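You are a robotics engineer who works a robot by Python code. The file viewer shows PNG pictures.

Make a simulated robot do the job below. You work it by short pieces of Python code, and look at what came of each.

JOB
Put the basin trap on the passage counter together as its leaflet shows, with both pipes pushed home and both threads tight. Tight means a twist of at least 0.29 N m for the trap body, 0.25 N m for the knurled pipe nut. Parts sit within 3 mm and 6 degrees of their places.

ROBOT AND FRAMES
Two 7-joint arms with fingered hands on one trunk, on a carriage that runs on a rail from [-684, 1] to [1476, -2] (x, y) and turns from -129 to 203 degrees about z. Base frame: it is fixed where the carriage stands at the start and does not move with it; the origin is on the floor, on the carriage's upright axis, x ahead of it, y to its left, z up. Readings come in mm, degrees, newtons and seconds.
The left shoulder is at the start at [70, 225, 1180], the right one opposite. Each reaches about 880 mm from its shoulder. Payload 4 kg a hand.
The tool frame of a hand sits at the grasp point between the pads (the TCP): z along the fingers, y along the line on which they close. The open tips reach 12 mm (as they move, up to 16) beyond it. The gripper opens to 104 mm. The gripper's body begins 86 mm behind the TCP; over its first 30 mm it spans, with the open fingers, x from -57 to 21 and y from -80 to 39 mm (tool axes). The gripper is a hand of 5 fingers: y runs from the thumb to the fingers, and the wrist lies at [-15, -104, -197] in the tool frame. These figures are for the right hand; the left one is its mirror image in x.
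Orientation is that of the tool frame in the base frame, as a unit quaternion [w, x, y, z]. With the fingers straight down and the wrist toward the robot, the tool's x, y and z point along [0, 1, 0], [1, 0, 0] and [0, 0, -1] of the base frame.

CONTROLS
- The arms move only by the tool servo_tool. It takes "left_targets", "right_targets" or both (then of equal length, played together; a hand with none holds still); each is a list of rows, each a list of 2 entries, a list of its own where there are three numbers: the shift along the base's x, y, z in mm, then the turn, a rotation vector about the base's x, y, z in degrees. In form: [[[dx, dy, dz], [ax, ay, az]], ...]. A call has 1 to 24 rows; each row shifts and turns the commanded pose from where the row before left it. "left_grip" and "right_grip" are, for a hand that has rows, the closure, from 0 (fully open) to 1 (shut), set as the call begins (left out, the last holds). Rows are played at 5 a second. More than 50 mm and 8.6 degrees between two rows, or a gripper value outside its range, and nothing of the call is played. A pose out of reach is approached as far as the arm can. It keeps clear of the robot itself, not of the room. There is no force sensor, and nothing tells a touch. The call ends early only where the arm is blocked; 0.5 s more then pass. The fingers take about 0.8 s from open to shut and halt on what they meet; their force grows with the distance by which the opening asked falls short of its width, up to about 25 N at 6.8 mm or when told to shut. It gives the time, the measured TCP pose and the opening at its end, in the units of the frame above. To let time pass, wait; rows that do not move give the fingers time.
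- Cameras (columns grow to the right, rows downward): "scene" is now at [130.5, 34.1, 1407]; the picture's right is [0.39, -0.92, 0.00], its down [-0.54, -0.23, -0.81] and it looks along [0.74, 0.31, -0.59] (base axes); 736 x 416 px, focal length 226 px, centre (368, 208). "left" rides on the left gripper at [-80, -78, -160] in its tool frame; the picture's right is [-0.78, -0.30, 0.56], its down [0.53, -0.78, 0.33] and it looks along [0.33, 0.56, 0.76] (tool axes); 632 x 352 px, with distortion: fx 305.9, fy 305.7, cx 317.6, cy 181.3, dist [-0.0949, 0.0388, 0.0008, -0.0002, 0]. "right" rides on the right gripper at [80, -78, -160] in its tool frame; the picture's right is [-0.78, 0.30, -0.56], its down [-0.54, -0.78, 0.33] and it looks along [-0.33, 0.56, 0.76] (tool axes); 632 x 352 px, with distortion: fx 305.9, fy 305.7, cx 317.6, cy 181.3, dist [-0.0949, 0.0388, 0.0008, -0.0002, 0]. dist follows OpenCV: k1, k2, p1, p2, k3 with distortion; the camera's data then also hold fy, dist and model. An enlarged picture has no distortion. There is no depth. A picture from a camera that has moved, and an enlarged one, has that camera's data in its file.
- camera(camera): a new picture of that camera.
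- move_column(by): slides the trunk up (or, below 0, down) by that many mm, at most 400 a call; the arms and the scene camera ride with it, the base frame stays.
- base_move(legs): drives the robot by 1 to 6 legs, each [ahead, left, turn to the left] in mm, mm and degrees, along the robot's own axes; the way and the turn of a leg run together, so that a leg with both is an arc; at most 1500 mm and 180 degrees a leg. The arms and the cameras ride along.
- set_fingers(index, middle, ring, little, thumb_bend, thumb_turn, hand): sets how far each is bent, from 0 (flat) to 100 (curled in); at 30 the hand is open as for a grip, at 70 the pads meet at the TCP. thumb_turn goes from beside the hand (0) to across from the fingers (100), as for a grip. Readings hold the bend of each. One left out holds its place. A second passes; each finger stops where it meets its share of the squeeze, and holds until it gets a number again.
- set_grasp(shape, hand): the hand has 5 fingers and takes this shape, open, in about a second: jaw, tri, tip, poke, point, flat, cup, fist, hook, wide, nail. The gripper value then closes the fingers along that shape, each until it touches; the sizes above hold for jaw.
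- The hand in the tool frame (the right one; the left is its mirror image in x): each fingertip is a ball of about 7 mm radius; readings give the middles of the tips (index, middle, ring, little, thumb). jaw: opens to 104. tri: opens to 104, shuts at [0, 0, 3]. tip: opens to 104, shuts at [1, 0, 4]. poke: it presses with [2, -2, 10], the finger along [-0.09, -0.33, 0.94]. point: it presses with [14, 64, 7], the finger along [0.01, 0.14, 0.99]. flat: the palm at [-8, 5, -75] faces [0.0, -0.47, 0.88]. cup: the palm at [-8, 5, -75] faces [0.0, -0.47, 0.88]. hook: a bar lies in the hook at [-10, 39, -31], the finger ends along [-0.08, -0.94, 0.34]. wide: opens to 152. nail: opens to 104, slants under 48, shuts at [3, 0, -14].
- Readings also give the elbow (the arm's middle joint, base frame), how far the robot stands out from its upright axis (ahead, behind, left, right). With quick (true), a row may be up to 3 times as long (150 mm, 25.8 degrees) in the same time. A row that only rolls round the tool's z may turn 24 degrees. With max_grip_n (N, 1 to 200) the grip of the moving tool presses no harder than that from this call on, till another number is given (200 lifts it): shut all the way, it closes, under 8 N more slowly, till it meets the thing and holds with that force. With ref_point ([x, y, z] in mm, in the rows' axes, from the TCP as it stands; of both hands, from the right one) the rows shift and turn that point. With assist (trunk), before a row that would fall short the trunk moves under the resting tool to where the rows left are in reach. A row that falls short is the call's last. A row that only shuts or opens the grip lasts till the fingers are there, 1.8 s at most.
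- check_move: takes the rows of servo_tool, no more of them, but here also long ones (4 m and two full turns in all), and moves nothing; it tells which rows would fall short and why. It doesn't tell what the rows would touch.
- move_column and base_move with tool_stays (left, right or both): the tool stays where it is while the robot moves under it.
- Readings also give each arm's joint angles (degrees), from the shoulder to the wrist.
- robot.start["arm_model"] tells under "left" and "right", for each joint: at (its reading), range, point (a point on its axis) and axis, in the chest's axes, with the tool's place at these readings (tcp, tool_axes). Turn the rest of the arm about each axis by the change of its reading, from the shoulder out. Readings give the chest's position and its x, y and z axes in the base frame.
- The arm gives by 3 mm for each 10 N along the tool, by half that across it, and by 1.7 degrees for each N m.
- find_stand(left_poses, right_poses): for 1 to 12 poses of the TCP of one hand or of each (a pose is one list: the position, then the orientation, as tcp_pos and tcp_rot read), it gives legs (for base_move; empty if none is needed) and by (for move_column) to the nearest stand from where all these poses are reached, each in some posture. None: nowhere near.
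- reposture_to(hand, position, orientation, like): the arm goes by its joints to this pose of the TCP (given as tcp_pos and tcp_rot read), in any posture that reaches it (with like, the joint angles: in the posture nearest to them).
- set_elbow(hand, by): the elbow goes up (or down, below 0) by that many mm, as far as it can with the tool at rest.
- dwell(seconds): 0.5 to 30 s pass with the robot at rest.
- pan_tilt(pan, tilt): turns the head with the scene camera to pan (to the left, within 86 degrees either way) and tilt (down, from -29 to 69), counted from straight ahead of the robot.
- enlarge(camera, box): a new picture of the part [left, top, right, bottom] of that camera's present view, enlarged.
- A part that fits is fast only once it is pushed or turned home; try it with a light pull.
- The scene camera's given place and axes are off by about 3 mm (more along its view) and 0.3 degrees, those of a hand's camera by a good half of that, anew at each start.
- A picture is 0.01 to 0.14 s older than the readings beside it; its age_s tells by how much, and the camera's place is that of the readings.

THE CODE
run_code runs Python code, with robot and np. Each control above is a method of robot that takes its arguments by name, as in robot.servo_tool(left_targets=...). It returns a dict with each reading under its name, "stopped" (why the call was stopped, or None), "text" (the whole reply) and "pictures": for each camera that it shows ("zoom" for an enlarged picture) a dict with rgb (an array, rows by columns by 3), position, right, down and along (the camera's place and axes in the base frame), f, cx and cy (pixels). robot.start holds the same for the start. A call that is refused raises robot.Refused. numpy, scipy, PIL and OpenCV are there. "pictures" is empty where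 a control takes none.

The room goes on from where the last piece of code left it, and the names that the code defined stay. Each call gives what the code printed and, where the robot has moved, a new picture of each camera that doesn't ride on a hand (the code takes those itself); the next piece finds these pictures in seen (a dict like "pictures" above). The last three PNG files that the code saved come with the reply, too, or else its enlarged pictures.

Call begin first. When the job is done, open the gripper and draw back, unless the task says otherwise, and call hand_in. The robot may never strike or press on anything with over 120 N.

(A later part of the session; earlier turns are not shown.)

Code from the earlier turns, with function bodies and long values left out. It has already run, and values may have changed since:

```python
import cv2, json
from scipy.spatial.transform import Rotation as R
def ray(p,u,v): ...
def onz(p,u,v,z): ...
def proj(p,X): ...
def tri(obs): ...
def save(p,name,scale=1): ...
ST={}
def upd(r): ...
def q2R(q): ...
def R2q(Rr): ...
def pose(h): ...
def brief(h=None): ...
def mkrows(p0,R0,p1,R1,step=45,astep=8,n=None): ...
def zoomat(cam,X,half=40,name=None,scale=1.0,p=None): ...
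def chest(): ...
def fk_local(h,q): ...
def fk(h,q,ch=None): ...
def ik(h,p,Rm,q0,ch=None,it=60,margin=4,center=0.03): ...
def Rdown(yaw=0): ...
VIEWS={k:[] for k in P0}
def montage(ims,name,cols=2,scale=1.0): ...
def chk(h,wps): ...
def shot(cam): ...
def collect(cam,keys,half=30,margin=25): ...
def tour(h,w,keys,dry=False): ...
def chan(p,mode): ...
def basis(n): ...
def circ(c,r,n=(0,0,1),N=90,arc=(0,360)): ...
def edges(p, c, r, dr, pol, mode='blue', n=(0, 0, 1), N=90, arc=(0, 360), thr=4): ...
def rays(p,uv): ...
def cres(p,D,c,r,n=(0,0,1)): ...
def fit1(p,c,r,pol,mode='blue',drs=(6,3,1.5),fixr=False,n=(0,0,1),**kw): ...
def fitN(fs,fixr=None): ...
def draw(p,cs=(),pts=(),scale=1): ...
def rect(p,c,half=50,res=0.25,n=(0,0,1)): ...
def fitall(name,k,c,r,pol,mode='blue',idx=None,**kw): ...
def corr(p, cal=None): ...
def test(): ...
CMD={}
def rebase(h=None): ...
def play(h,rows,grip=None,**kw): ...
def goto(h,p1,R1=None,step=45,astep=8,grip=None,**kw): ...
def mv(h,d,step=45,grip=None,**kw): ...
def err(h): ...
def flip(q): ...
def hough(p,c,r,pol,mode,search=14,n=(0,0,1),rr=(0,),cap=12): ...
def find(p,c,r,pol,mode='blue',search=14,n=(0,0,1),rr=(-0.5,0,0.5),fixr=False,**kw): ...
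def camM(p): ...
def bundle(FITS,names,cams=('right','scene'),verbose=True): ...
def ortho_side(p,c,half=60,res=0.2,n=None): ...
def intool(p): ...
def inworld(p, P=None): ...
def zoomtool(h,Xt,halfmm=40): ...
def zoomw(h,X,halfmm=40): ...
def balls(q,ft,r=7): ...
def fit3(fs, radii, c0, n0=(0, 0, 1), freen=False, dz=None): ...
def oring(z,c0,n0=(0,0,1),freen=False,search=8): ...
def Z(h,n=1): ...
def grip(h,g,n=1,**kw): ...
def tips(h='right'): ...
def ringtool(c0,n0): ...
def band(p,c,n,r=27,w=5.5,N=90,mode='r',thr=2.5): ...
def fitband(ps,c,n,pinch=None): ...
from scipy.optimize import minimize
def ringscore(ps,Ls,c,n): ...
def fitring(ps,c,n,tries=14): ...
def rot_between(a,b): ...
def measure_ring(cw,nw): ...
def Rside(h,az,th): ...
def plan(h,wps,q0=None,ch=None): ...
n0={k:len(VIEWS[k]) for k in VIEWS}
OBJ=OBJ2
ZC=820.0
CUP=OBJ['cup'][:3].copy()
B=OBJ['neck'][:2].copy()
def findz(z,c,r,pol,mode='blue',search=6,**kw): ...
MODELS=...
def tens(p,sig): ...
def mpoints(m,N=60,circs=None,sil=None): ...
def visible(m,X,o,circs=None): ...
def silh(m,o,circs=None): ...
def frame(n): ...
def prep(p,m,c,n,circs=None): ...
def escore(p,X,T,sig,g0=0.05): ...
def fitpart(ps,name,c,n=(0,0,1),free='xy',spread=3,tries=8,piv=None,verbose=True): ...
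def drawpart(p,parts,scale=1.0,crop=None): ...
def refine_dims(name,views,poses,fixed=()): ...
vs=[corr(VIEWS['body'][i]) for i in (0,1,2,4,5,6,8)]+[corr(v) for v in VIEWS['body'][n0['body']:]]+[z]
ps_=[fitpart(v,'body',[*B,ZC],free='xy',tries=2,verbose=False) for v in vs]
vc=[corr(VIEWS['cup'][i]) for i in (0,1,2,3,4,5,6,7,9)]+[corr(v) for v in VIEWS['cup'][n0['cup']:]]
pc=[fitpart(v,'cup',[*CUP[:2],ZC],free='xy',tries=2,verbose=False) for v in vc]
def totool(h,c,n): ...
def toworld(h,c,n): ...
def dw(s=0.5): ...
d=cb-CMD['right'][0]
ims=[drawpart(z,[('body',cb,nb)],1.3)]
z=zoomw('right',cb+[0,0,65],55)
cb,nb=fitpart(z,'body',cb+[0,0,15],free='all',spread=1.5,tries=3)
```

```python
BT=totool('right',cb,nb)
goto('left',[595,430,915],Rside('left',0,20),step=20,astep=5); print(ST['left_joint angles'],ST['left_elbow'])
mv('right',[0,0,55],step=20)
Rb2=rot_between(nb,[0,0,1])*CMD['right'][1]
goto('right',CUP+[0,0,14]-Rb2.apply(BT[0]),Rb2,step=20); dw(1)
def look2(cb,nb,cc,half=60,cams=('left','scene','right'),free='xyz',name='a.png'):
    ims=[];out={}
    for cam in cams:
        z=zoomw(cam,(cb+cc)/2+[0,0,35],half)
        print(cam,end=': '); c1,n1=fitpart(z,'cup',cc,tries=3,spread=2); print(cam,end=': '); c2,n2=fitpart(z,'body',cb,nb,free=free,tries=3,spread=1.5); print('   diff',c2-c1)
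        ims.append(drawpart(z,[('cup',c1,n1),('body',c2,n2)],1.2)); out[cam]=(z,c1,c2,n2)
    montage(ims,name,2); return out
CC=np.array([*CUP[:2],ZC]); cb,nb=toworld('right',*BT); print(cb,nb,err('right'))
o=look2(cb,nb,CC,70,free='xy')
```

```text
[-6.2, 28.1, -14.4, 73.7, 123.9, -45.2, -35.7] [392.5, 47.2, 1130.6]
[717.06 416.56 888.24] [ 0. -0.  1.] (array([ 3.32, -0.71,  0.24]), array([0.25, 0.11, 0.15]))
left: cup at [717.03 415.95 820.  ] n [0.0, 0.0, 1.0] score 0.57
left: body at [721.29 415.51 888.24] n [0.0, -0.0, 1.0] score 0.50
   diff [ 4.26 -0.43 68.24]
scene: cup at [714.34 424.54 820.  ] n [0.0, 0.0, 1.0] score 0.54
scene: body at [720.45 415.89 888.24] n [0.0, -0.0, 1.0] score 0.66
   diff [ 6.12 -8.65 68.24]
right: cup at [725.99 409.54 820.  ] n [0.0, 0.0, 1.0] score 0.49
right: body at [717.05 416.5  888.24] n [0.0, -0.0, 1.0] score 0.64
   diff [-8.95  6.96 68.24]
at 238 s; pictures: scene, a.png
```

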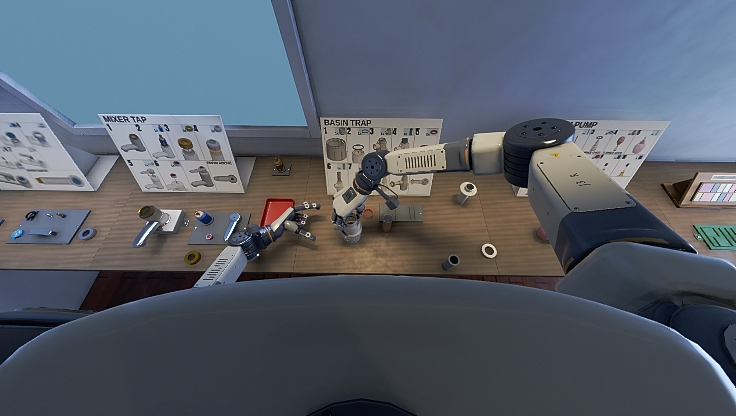

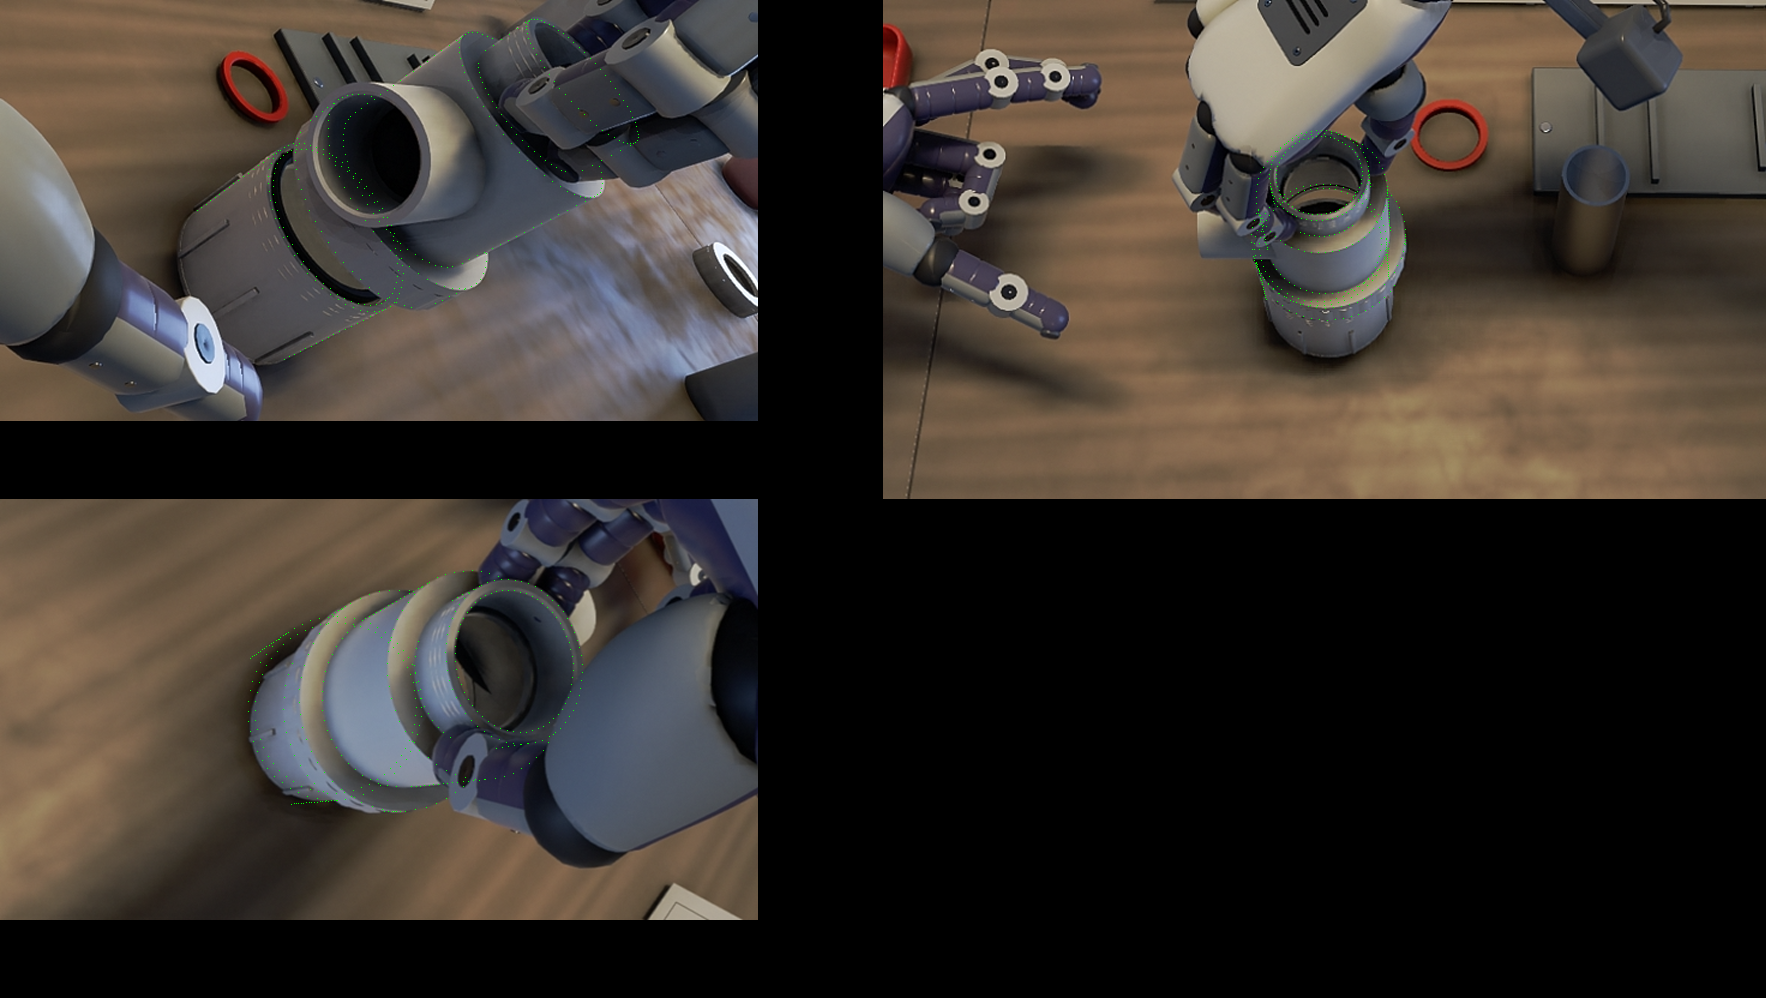

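```python
OCC=[]
def prep(p,m,c,n,circs=None):
    F=frame(n);o=(np.array(p['position'])-c)@F; X,T=mpoints(m,circs=circs); X2,T2=silh(m,o,circs); X=np.vstack([X,X2]);T=np.vstack([T,T2]); v=visible(m,X,o,circs)
    for nm,c2,n2 in OCC:
        if MODELS[nm] is m: continue
        F2=frame(n2); v&=visible(MODELS[nm],(c+X@F.T-c2)@F2,(np.array(p['position'])-c2)@F2)
    return X[v],T[v]
def look2(cb,nb,cc,half=60,cams=('left','scene','right'),free='xy',name='a.png'):
    ims=[];out={}; OCC[:]=[('body',cb,nb),('cup',cc,(0,0,1))]
    for cam in cams:
        z=zoomw(cam,(cb+cc)/2+[0,0,35],half)
        c1,n1=fitpart(z,'cup',cc,tries=3,spread=1.5,verbose=False); c2,n2=fitpart(z,'body',cb,nb,free=free,tries=3,spread=1.5,verbose=False); print(cam,'cup',c1,'body',c2,np.round(n2,3).tolist(),'diff',c2-c1)
        im=drawpart(z,[('cup',c1,n1),('body',c2,n2)],1.2 if cam!='scene' else 1.6)
        if cam=='scene': im=im[120:542,210:968]
        ims.append(im); out[cam]=(z,c1,c2,n2)
    montage(ims,name,2); return out
mv('right',[-3.6,0.4,-8],step=3); dw()
cb=np.array([*CC[:2],880.2]); o=look2(cb,nb,CC,70); print(err('right'))
```

```text
left cup [715.74 415.82 820.  ] body [717.12 417.19 880.2 ] [0.0, -0.0, 1.0] diff [ 1.37  1.38 60.2 ]
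scene cup [716.45 413.7  820.  ] body [715.21 417.7  880.2 ] [0.0, -0.0, 1.0] diff [-1.25  4.   60.2 ]
right cup [715.27 416.3  820.  ] body [713.02 417.09 880.2 ] [0.0, -0.0, 1.0] diff [-2.25  0.79 60.2 ]
(array([0.62, 0.59, 0.34]), array([0.25, 0.11, 0.15]))
at 239 s; pictures: scene, a.png
```

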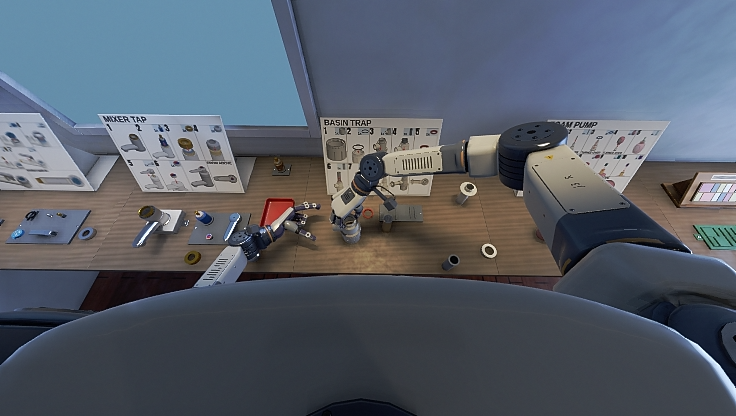

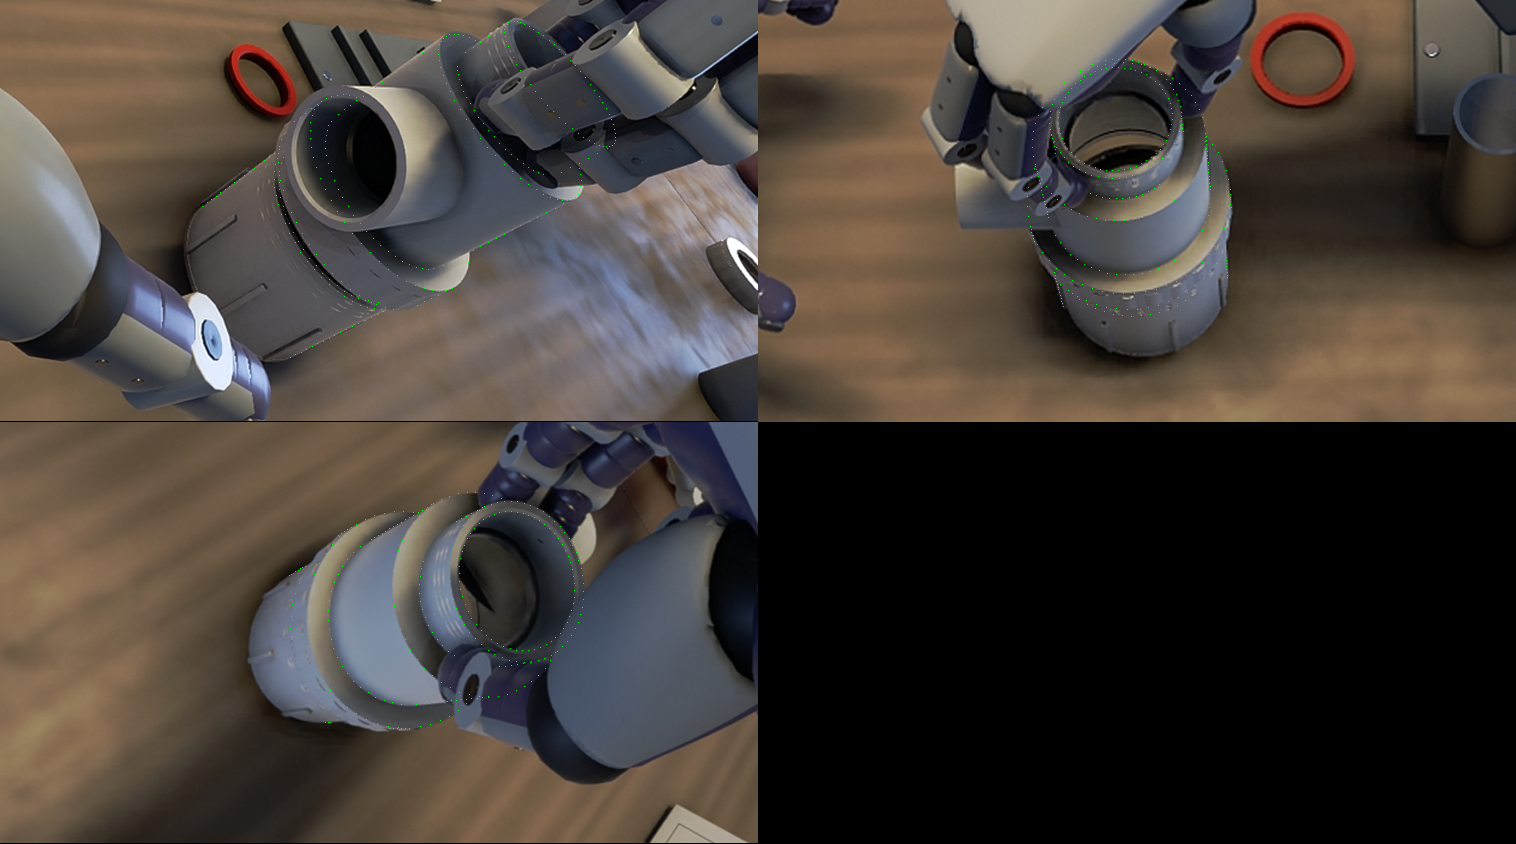

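```python
def joint(o,zoff=40):
    A=np.zeros((3,3));b=np.zeros(3)
    for cam,(z,c1,c2,n2) in o.items():
        d=c2+[0,0,zoff]-z['position'];d/=np.linalg.norm(d); lat=np.cross(d,[0,0,1]);lat/=np.linalg.norm(lat); up=np.cross(lat,d)
        M=np.outer(lat,lat)+0.15*np.outer(up,up); A+=M;b+=M@(c2-c1)
    return np.linalg.solve(A,b)
d=joint(o); print(d)
mv('right',[-d[0],-d[1],-4],step=2); dw()
cb=np.array([*CC[:2],876.7]); o=look2(cb,nb,CC,70); d=joint(o); print(d,err('right'))
```

```text
[-0.86  0.75 62.43]
left cup [714.65 415.47 820.  ] body [716.02 415.91 876.7 ] [0.0, -0.0, 1.0] diff [ 1.37  0.44 56.7 ]
scene cup [716.38 414.43 820.  ] body [716.69 416.54 876.7 ] [0.0, -0.0, 1.0] diff [ 0.31  2.11 56.7 ]
right cup [715.05 416.21 820.  ] body [714.35 416.14 876.7 ] [0.0, -0.0, 1.0] diff [-0.7  -0.07 56.7 ]
[ 0.43  0.02 58.06] (array([ 2.27,  0.44, -0.16]), array([0.25, 0.11, 0.15]))
at 241 s; pictures: scene, a.png
```

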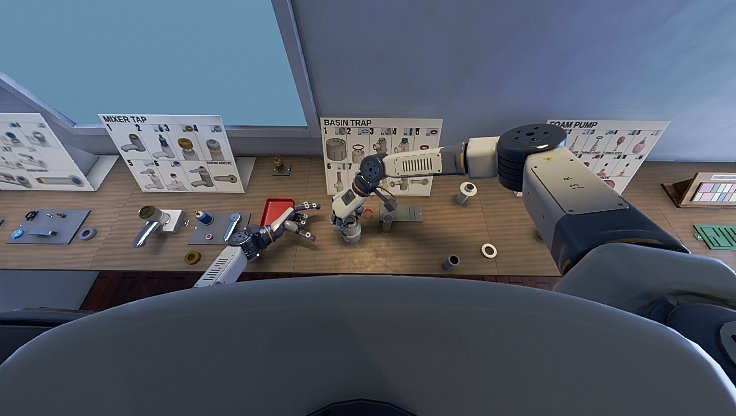

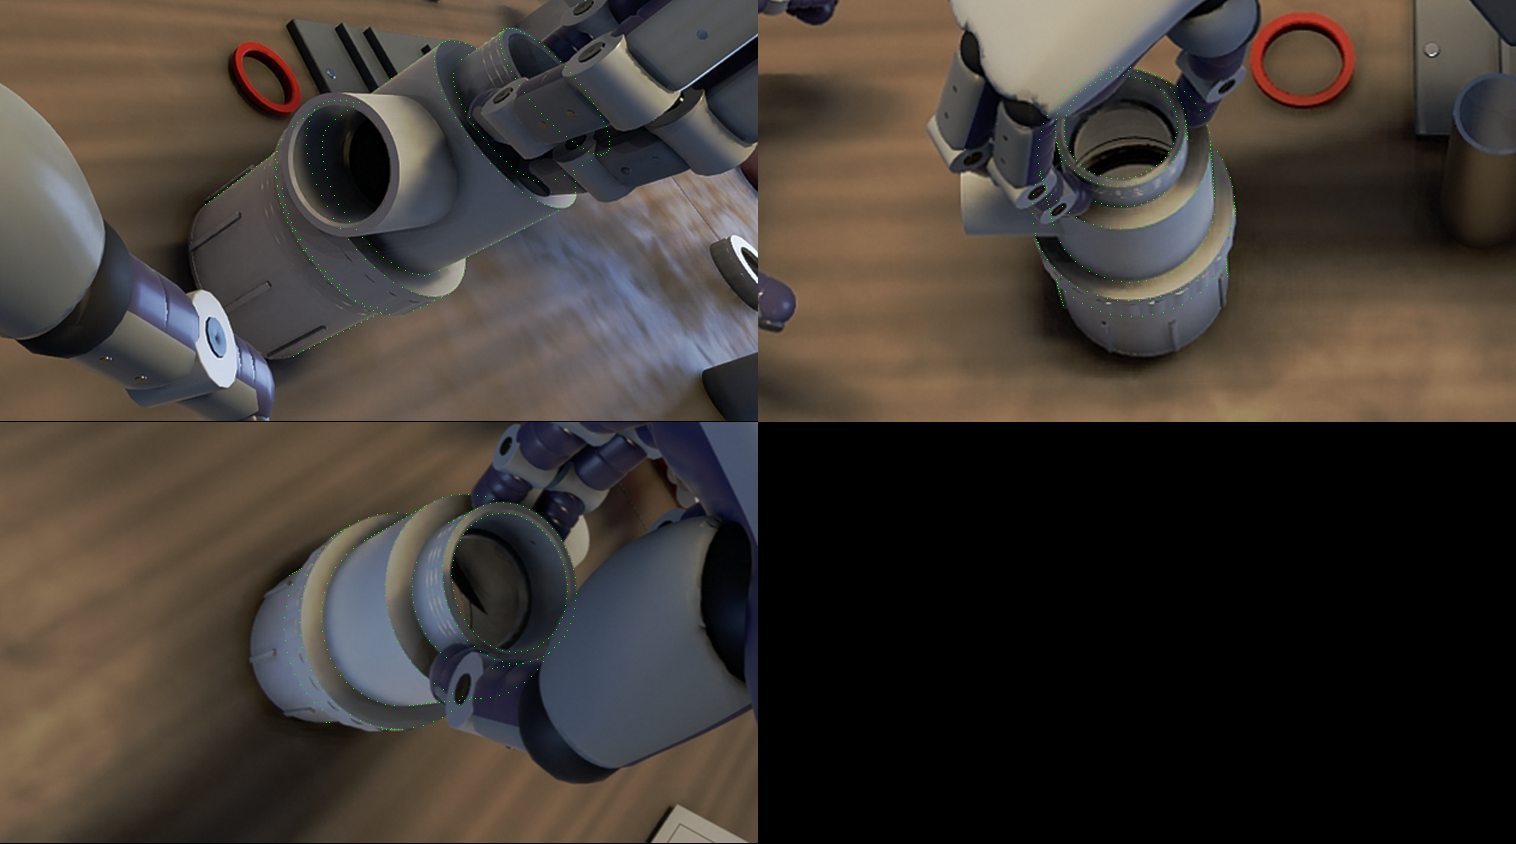

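```python
def stackfit(z,parts,c,n=(0,0,1),dzr=6,which=-1):
    # parts: [(name,zoffset)], coaxial; fits common xy and the z offset of part 'which'
    c=np.array(c,float); F=frame(n); OCC[:]=[(nm,c+F[:,2]*zo,n) for nm,zo in parts]; PT=[prep(z,MODELS[nm],c+F[:,2]*zo,n) for nm,zo in parts]; which%=len(parts)
    def sc(x,sig):
        return -np.mean(np.concatenate([escore(z,c+(X+[x[0],x[1],zo+(x[2] if i>=which else 0)])@F.T,T@F.T,sig) for i,((nm,zo),(X,T)) in enumerate(zip(parts,PT))]))
    rng=np.random.default_rng(0); cand=rng.normal(0,1,(500,3))*[1.5,1.5,dzr/2]; cand[0]=0; ss=np.array([sc(x,2.0) for x in cand]); res=[]
    for x in cand[np.argsort(ss)[:6]]:
        for sig,st in((2.0,0.7),(1.0,0.3)):
            s=minimize(sc,x,args=(sig,),method='Nelder-Mead',options=dict(initial_simplex=np.vstack([x,x+np.eye(3)*st]),xatol=0.02,fatol=1e-4,maxfev=300)); x=s.x
        res.append((s.fun,x))
    res.sort(key=lambda t:t[0]); x=res[0][1]; c2=c+F@[x[0],x[1],0]; zs=[zo+(x[2] if i>=which else 0) for i,(nm,zo) in enumerate(parts)]
    im=drawpart(z,[(nm,c2+F[:,2]*zo,n) for (nm,_),zo in zip(parts,zs)],1.2)
    return c2,zs[which],-res[0][0],im
ims=[]; hb=58
for k in range(4):
    mv('right',[-0.3 if k==0 else 0,0,-2],step=2); dw()
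    z=zoomw('left',CC+[0,0,65],70); c2,hb,s,im=stackfit(z,[('cup',0),('body',hb-1.5)],CC,dzr=3); ims.append(im)
    print('cmd z',round(CMD['right'][0][2],1),'err',err('right')[0],'cup',c2,'h %.2f s %.2f'%(hb,s))
montage(ims,'a.png',2)
```

```text
cmd z 954.5 err [0.97 1.64 0.14] cup [711.48 415.26 820.  ] h 56.81 s 0.54
cmd z 952.5 err [ 1.77  0.64 -1.06] cup [713.86 415.64 820.  ] h 54.32 s 0.56
cmd z 950.5 err [1.47 0.44 0.14] cup [712.83 415.17 820.  ] h 51.95 s 0.54
cmd z 948.5 err [1.67 1.04 1.04] cup [713.79 415.63 820.  ] h 50.66 s 0.56
at 245 s; pictures: scene, a.png
```

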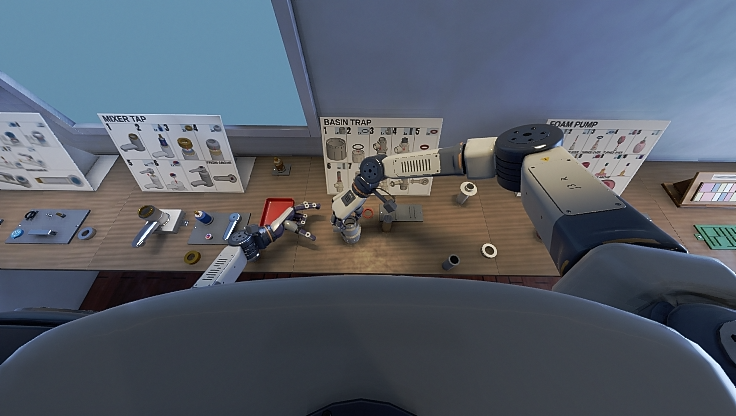

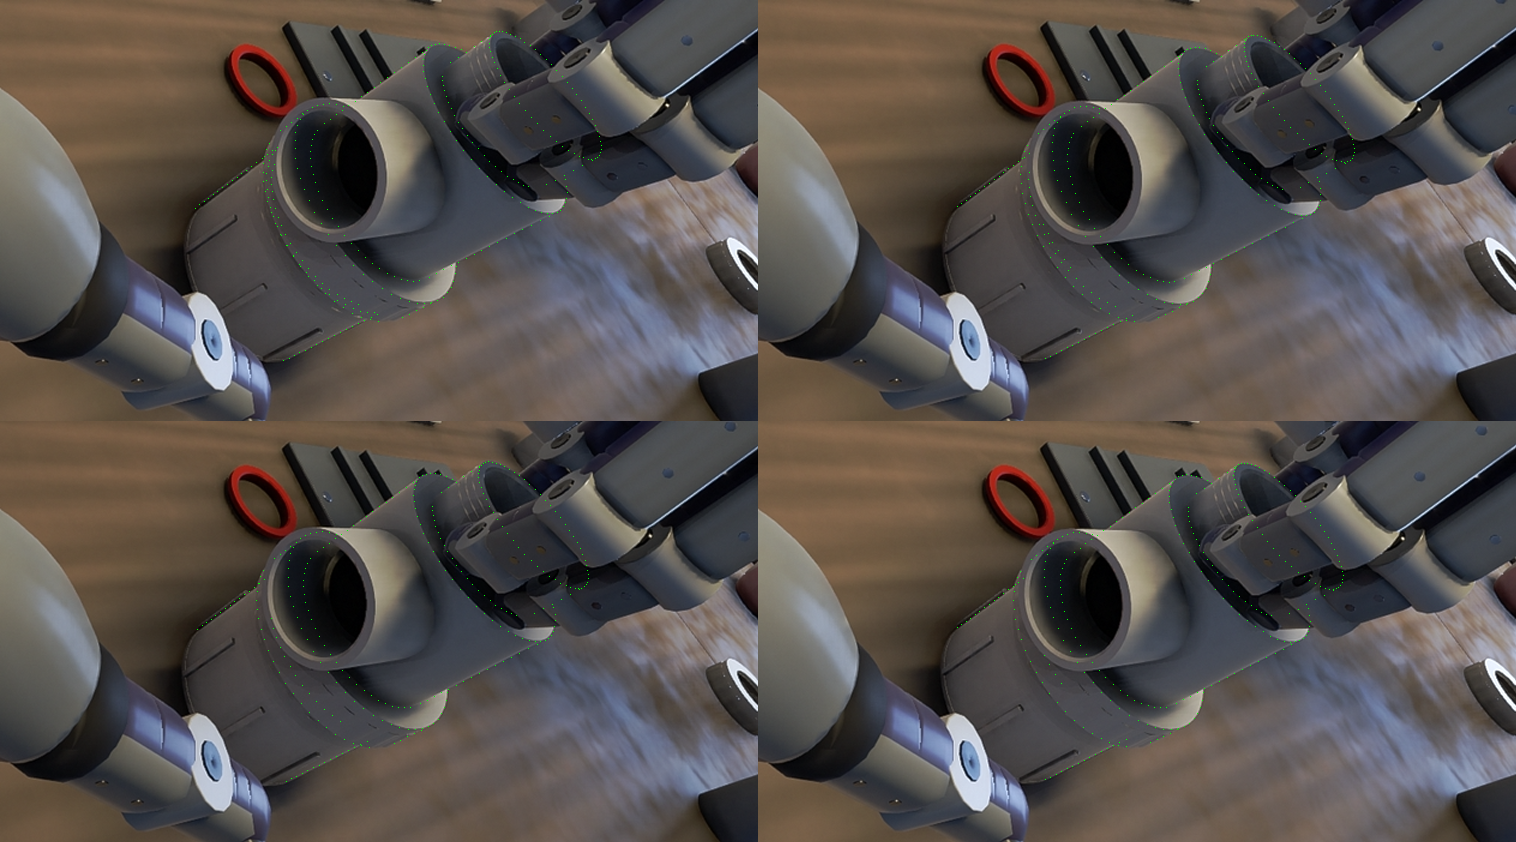

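```python
def shift(z0,z1,X,half=40):
    # image shift (px) of the patch round world point X between two zooms with the same box
    u,v=proj(z0,X)[0].astype(int); g0=cv2.cvtColor(z0['rgb'],cv2.COLOR_RGB2GRAY);g1=cv2.cvtColor(z1['rgb'],cv2.COLOR_RGB2GRAY)
    t=g0[max(0,v-half):v+half,max(0,u-half):u+half]; m=cv2.matchTemplate(g1,t,cv2.TM_CCOEFF_NORMED); i,j=np.unravel_index(m.argmax(),m.shape)
    def sub(a,b,c): return 0.5*(a-c)/(a-2*b+c)
    return np.array([j+sub(*m[i,j-1:j+2])-max(0,u-half),i+sub(*m[i-1:i+2,j])-max(0,v-half)])
def dzof(z0,z1,X,Xref):
    s=shift(z0,z1,X)-shift(z0,z1,Xref,30); j=proj(z0,np.array(X)+[0,0,1])[0]-proj(z0,X)[0]; return float(s@j/(j@j))
z0=z; SP=CC+[-55,-2,91]; RED=OBJ['red'][:3]
for k in range(2):
    mv('right',[0,0,-1.5],step=2); dw()
    z=zoomw('left',CC+[0,0,65],70); print('cmd z',round(CMD['right'][0][2],1),'err',err('right')[0],'spout dz %.2f'%dzof(z0,z,SP,RED),tips()[[0,1,4]].tolist())
save(z,'a.png',2)
```

```text
cmd z 947.0 err [ 1.07 -0.96  1.74] spout dz -0.63 [[9.5, 22.1, 4.7], [-9.4, 23.1, 3.5], [0.8, -26.3, 2.6]]
cmd z 945.5 err [ 1.07 -0.76  2.74] spout dz -0.69 [[9.5, 22.1, 4.7], [-8.8, 21.7, 4.3], [0.8, -26.3, 2.6]]
at 247 s; pictures: scene, a.png
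```

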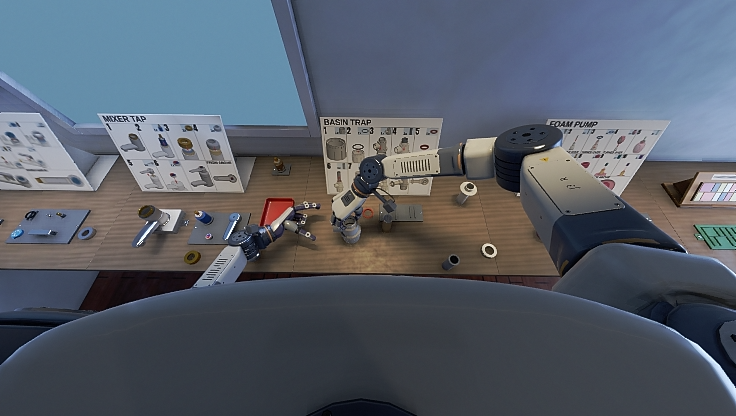

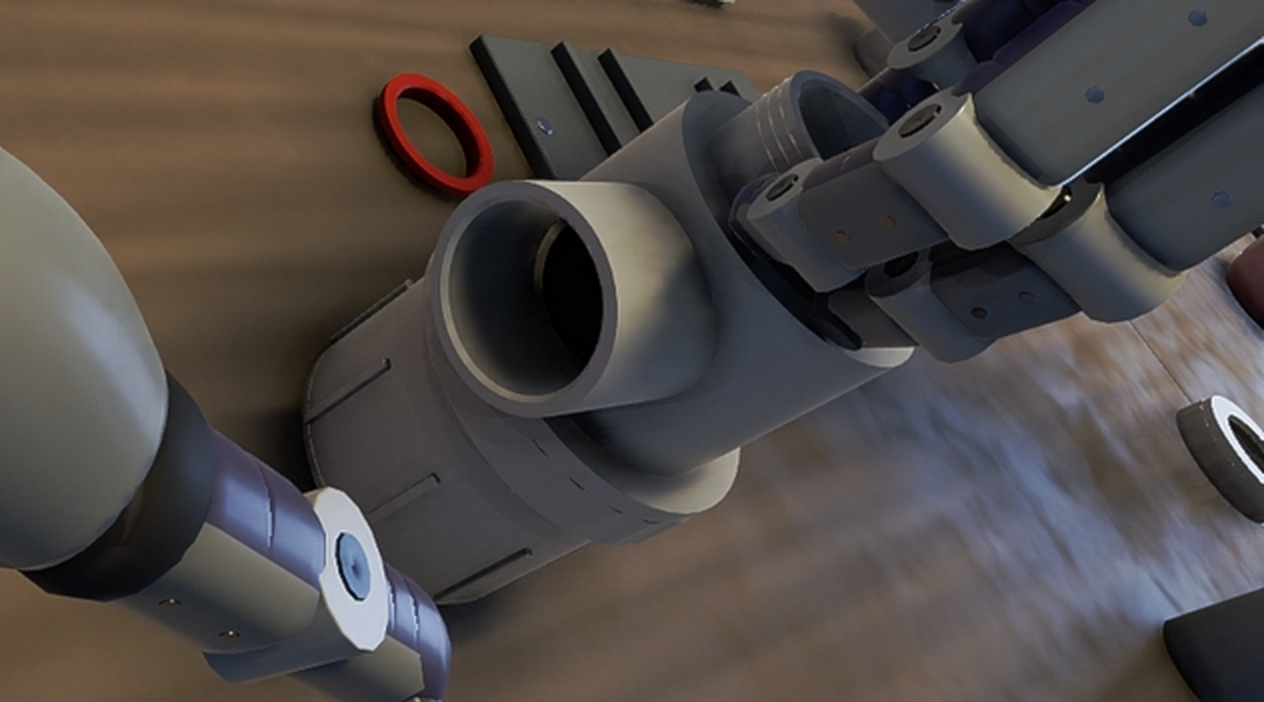

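```python
def turn(h,axp,deg,dz=0,astep=6,grip=None,**kw):
    n=int(np.ceil(abs(deg)/astep)); p=CMD[h][0].copy(); a=np.array([axp[0],axp[1],p[2]]); rows=[]; prev=p
    for i in range(1,n+1):
        q=a+R.from_euler('z',deg*i/n,degrees=True).apply(p-a)+[0,0,dz*i/n]; rows.append([(q-prev).tolist(),[0,0,deg/n]]); prev=q
    return play(h,rows,grip,**kw)
def yawof(h,cmd=False):
    y=(CMD[h] if cmd else pose(h))[1].apply([0,1,0]); return float(np.degrees(np.arctan2(-y[0],y[1])))
def unwrap(z,c,r,z0,z1,a0=0,a1=360,da=0.5,dzs=0.25):
    A,Zz=np.meshgrid(np.radians(np.arange(a0,a1,da)),np.arange(z1,z0,-dzs))
    X=np.stack([c[0]+r*np.cos(A),c[1]+r*np.sin(A),c[2]+Zz],-1); uv=proj(z,X.reshape(-1,3)).reshape(*A.shape,2).astype(np.float32)-0.5
    return cv2.remap(z['rgb'],uv[...,0],uv[...,1],cv2.INTER_CUBIC)
AX=toworld('right',*BT)[0]; print(AX)
ims=[z['rgb']]; U=[unwrap(z,CC,32,0,70,110,280)]
turn('right',AX,-20,-0.15,astep=4); dw()
z=zoomw('left',CC+[0,0,65],70); ims.append(z['rgb']); U.append(unwrap(z,CC,32,0,70,110,280)); print(yawof('right'),err('right'))
montage(ims,'a.png',2,1.3); montage(U,'b.png',1,1.5)
```

```text
[714.02 416.21 865.24]
100.14025598346176 (array([-0.68,  0.73,  2.59]), array([-0.02,  0.03,  0.14]))
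at 249 s; pictures: scene, a.png, b.png
```

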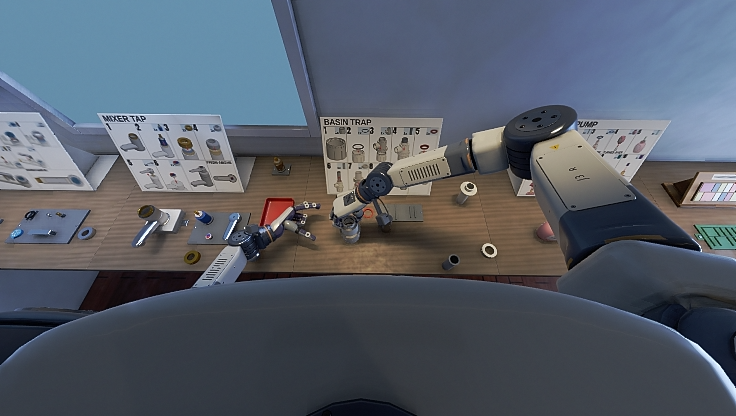

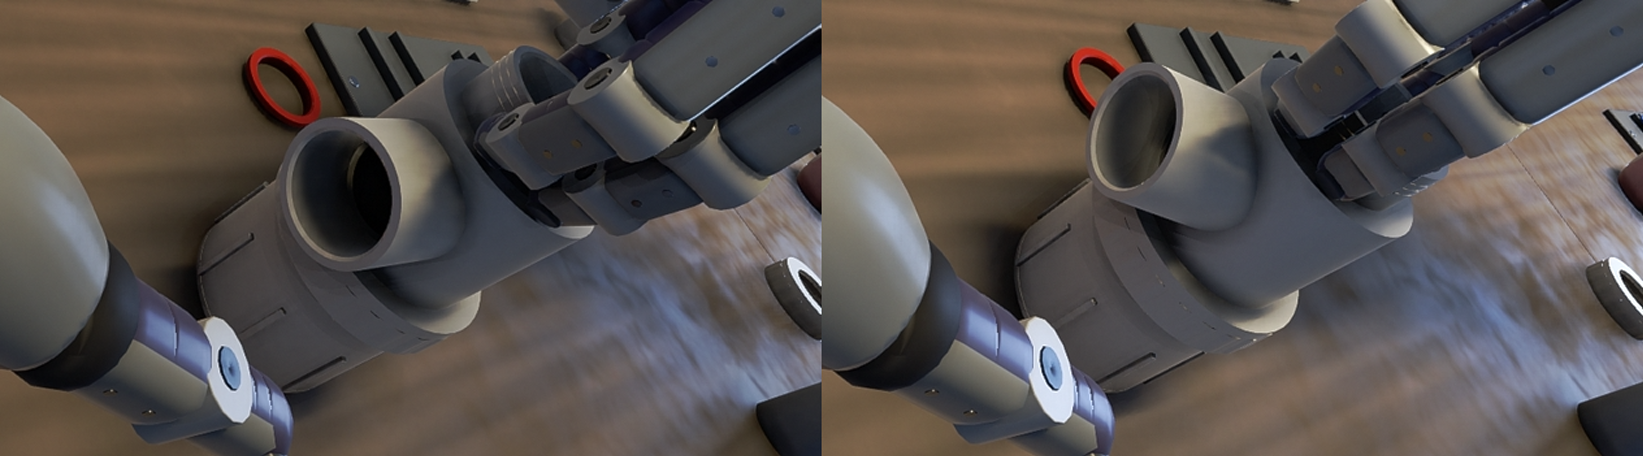

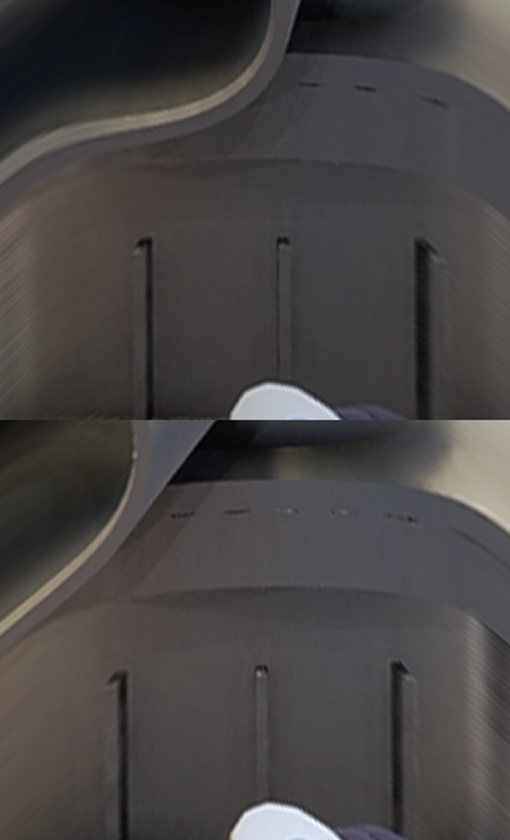

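```python
def cupview(hb,cam='left'):
    z=zoomw(cam,CC+[0,0,45],50); c2,h,s,im=stackfit(z,[('cup',0),('body',hb)],CC,dzr=2)
    d=z['position']-c2; az=np.degrees(np.arctan2(d[1],d[0]))%360
    return z,c2,h,unwrap(z,c2,32.5,5,70,az-75,az+75,0.4,0.2)
U=[]
z,c2,h,u=cupview(48.5); U.append(u); print(c2,h)
for k in range(5):
    r=turn('right',AX,-22,-0.18,astep=4); dw()
    z,c2,h,u=cupview(48); U.append(u); print(round(yawof('right'),1),err('right')[0],c2,round(h,2))
    if r.get('bad'): break
montage(U,'a.png',3,1.3); save(z,'b.png',1.5)
```

```text
[711.73 416.21 820.  ] 50.22000206099464
78.2 [-0.04 -0.02  2.47] [712.57 415.81 820.  ] 49.9
56.5 [0.71 1.18 2.75] [713.38 416.78 820.  ] 49.69
34.0 [0.07 0.69 2.83] [713.41 416.42 820.  ] 49.39
12.3 [0.06 1.38 2.51] [713.29 416.3  820.  ] 49.62
-9.9 [-0.48  1.83  3.89] [713.22 416.22 820.  ] 49.57
at 260 s; pictures: scene, a.png, b.png
```

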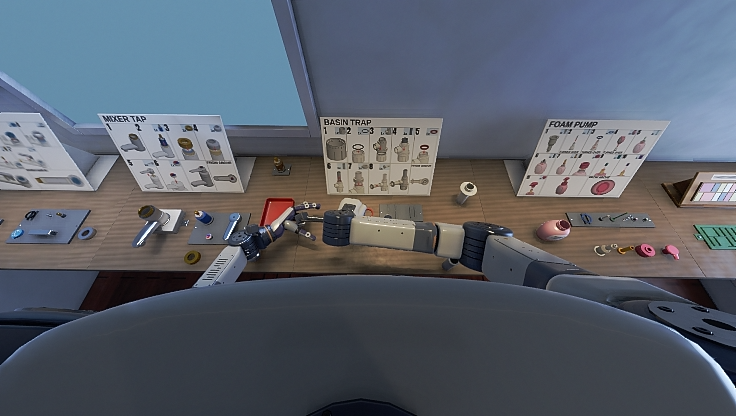

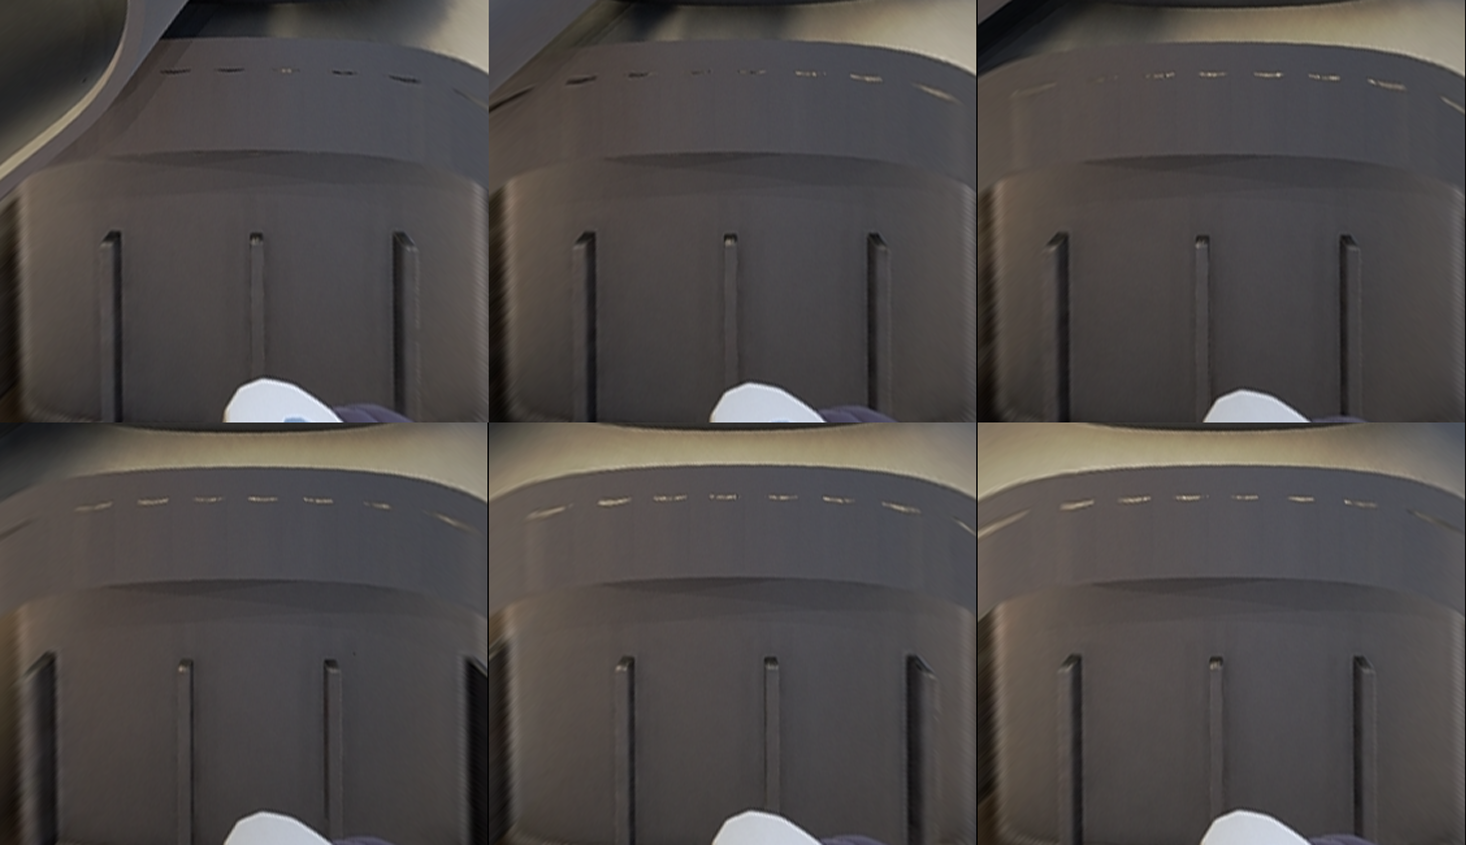

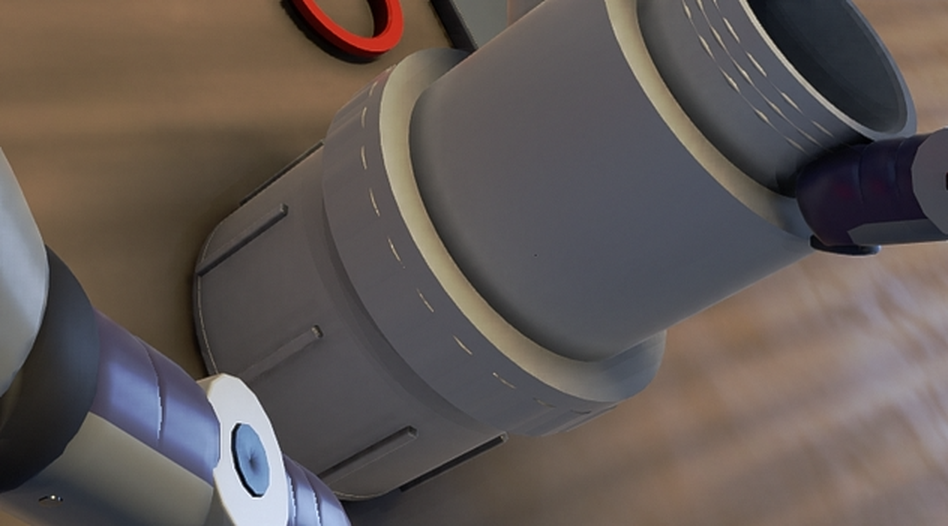

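```python
mv('right',[0,0,3],step=2); grip('right',0.36,2); dw(); print(ST['right_grip_width'])
mv('right',[0,0,6],step=3)
r=turn('right',AX,140,0,astep=8); dw(); print(yawof('right'),err('right'),ST['right_joint angles'],ST['right_elbow'])
z=zoomw('right',CC+[0,0,95],60); c2,hb,s,im=stackfit(z,[('cup',0),('body',49)],CC,dzr=1); print(c2,hb,s); ims=[im]
OCC.clear(); cb,nb=fitpart(z,'body',CC+[0,0,49],free='all',spread=1.5,tries=3)
RL=Rside('left',0,42); w=[([650,416,870],RL),([714,416,846],RL)]; chk('left',w)
goto('left',[650,416,880],RL,step=15,astep=5,grip=0.1); dw(); print(ST['left_joint angles'],ST['left_elbow'],err('left'))
z=zoomw('left',CC+[0,0,55],70); c2,hb,s,im=stackfit(z,[('cup',0),('body',49)],CC,dzr=1); print(c2,hb,s); ims.append(im)
ims.append(cv2.resize(shot('right')['rgb'],None,fx=1.2,fy=1.2)); ims.append(zoomw('scene',[640,400,880],90)['rgb'])
montage(ims,'a.png',2)
```

```text
68.6
129.94654080979436 (array([0.56, 2.04, 1.19]), array([ 0.02,  0.1 , -0.05])) [67.8, 12.1, -107.8, 74.7, 114.9, -50.5, -83.0] [1049.0, 383.0, 1300.1]
[713.82 417.3  820.  ] 47.68350701719173 0.6146623165677474
body at [713.76 416.88 867.25] n [-0.003, 0.007, 1.0] score 0.63
every row is in reach
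left fingertips at the last pose, as now bent (base frame): [[719.0, 475.0, 849.0], [709.0, 476.0, 836.0], [654.0, 410.0, 864.0], [642.0, 409.0, 860.0], [713.0, 357.0, 844.0]]
[-2.1, 37.1, -39.2, 88.6, 85.1, -13.1, -0.5] [353.9, 69.3, 1151.4] (array([ 2.5,  1.1, -1.5]), array([ 0.14,  0.1 , -0.31]))
[711.05 416.61 820.  ] 51.03056283058019 0.5056627370139134
at 270 s; pictures: scene, a.png
```

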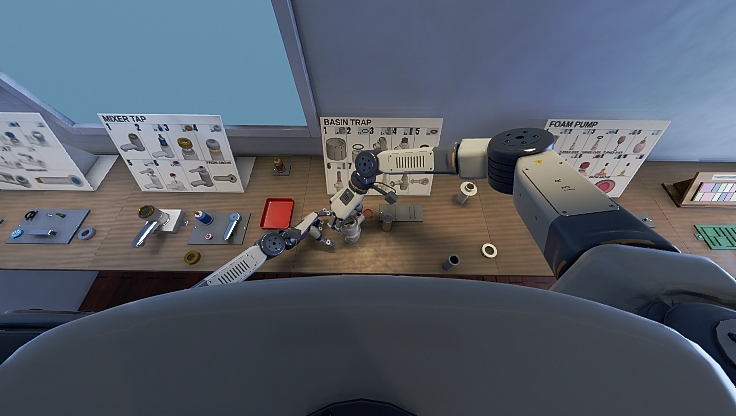

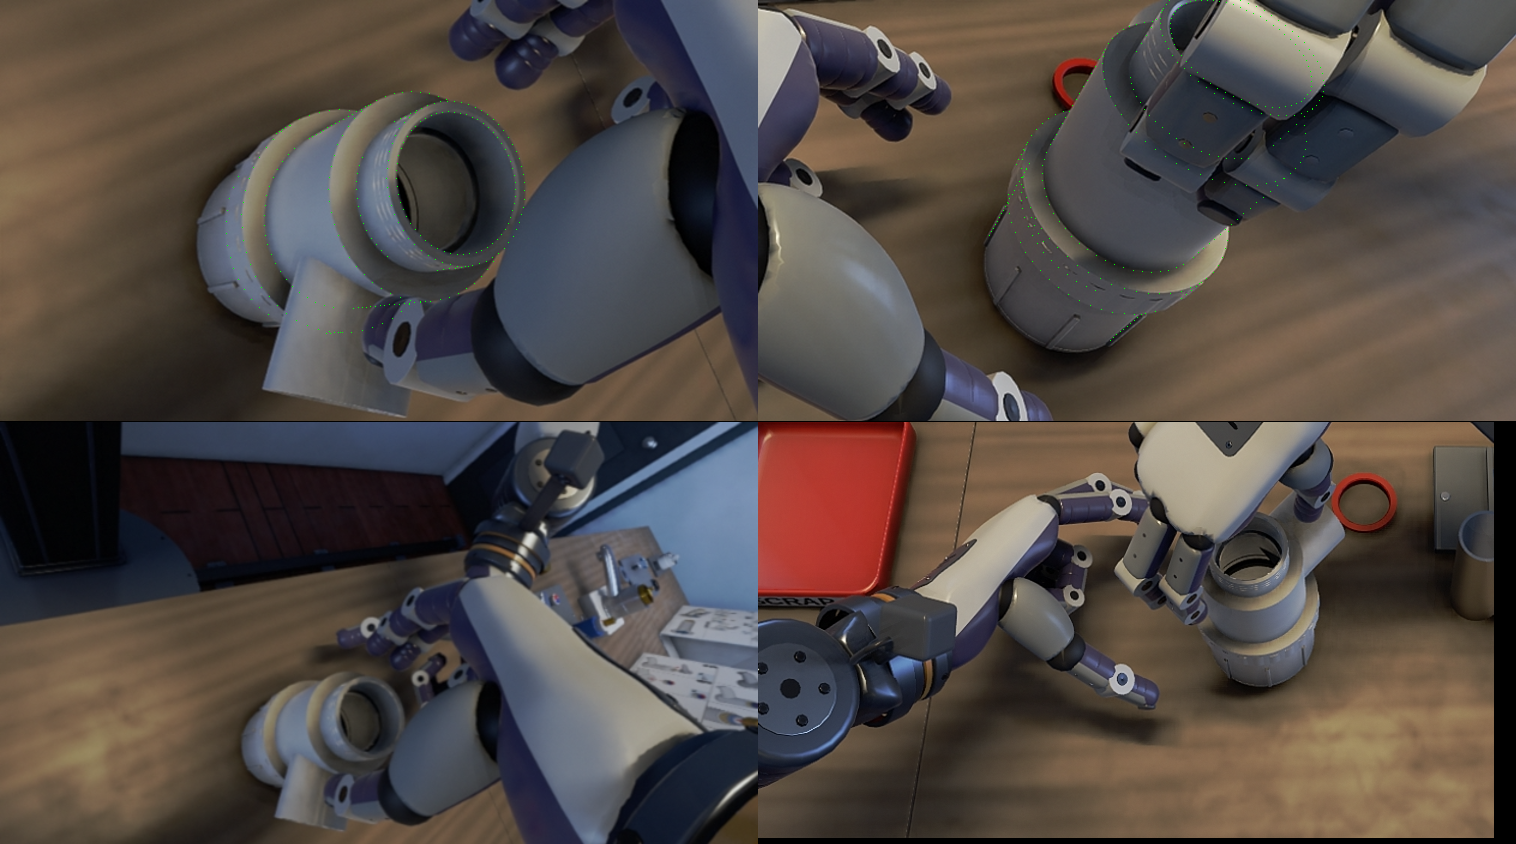

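```python
goto('left',[690,416.5,853],step=10); dw(); print(err('left'))
goto('left',[709,416.5,847],step=6); dw(); print(err('left'),tips('left').tolist())
z=zoomw('left',CC+[0,0,45],60); c2,hb,s,im=stackfit(z,[('cup',0),('body',48.5)],CC+[-3,0,0],dzr=1); print(c2,hb,s)
montage([im,cv2.resize(shot('right')['rgb'],None,fx=1.2,fy=1.2),zoomw('scene',[690,400,870],60)['rgb']],'a.png',2)
```

```text
(array([ 0.6, -0.8,  3. ]), array([ 0.14,  0.1 , -0.31]))
(array([-0.6,  1.4, -0.4]), array([ 0.14,  0.1 , -0.31])) [[-9.7, 53.9, 4.0], [8.6, 54.7, 3.6], [25.4, -6.5, -54.0], [35.2, -8.2, -62.4], [-0.5, -54.0, 3.1]]
[714.14 416.5  820.  ] 51.088775556026626 0.3330185716143458
at 274 s; pictures: scene, a.png
```

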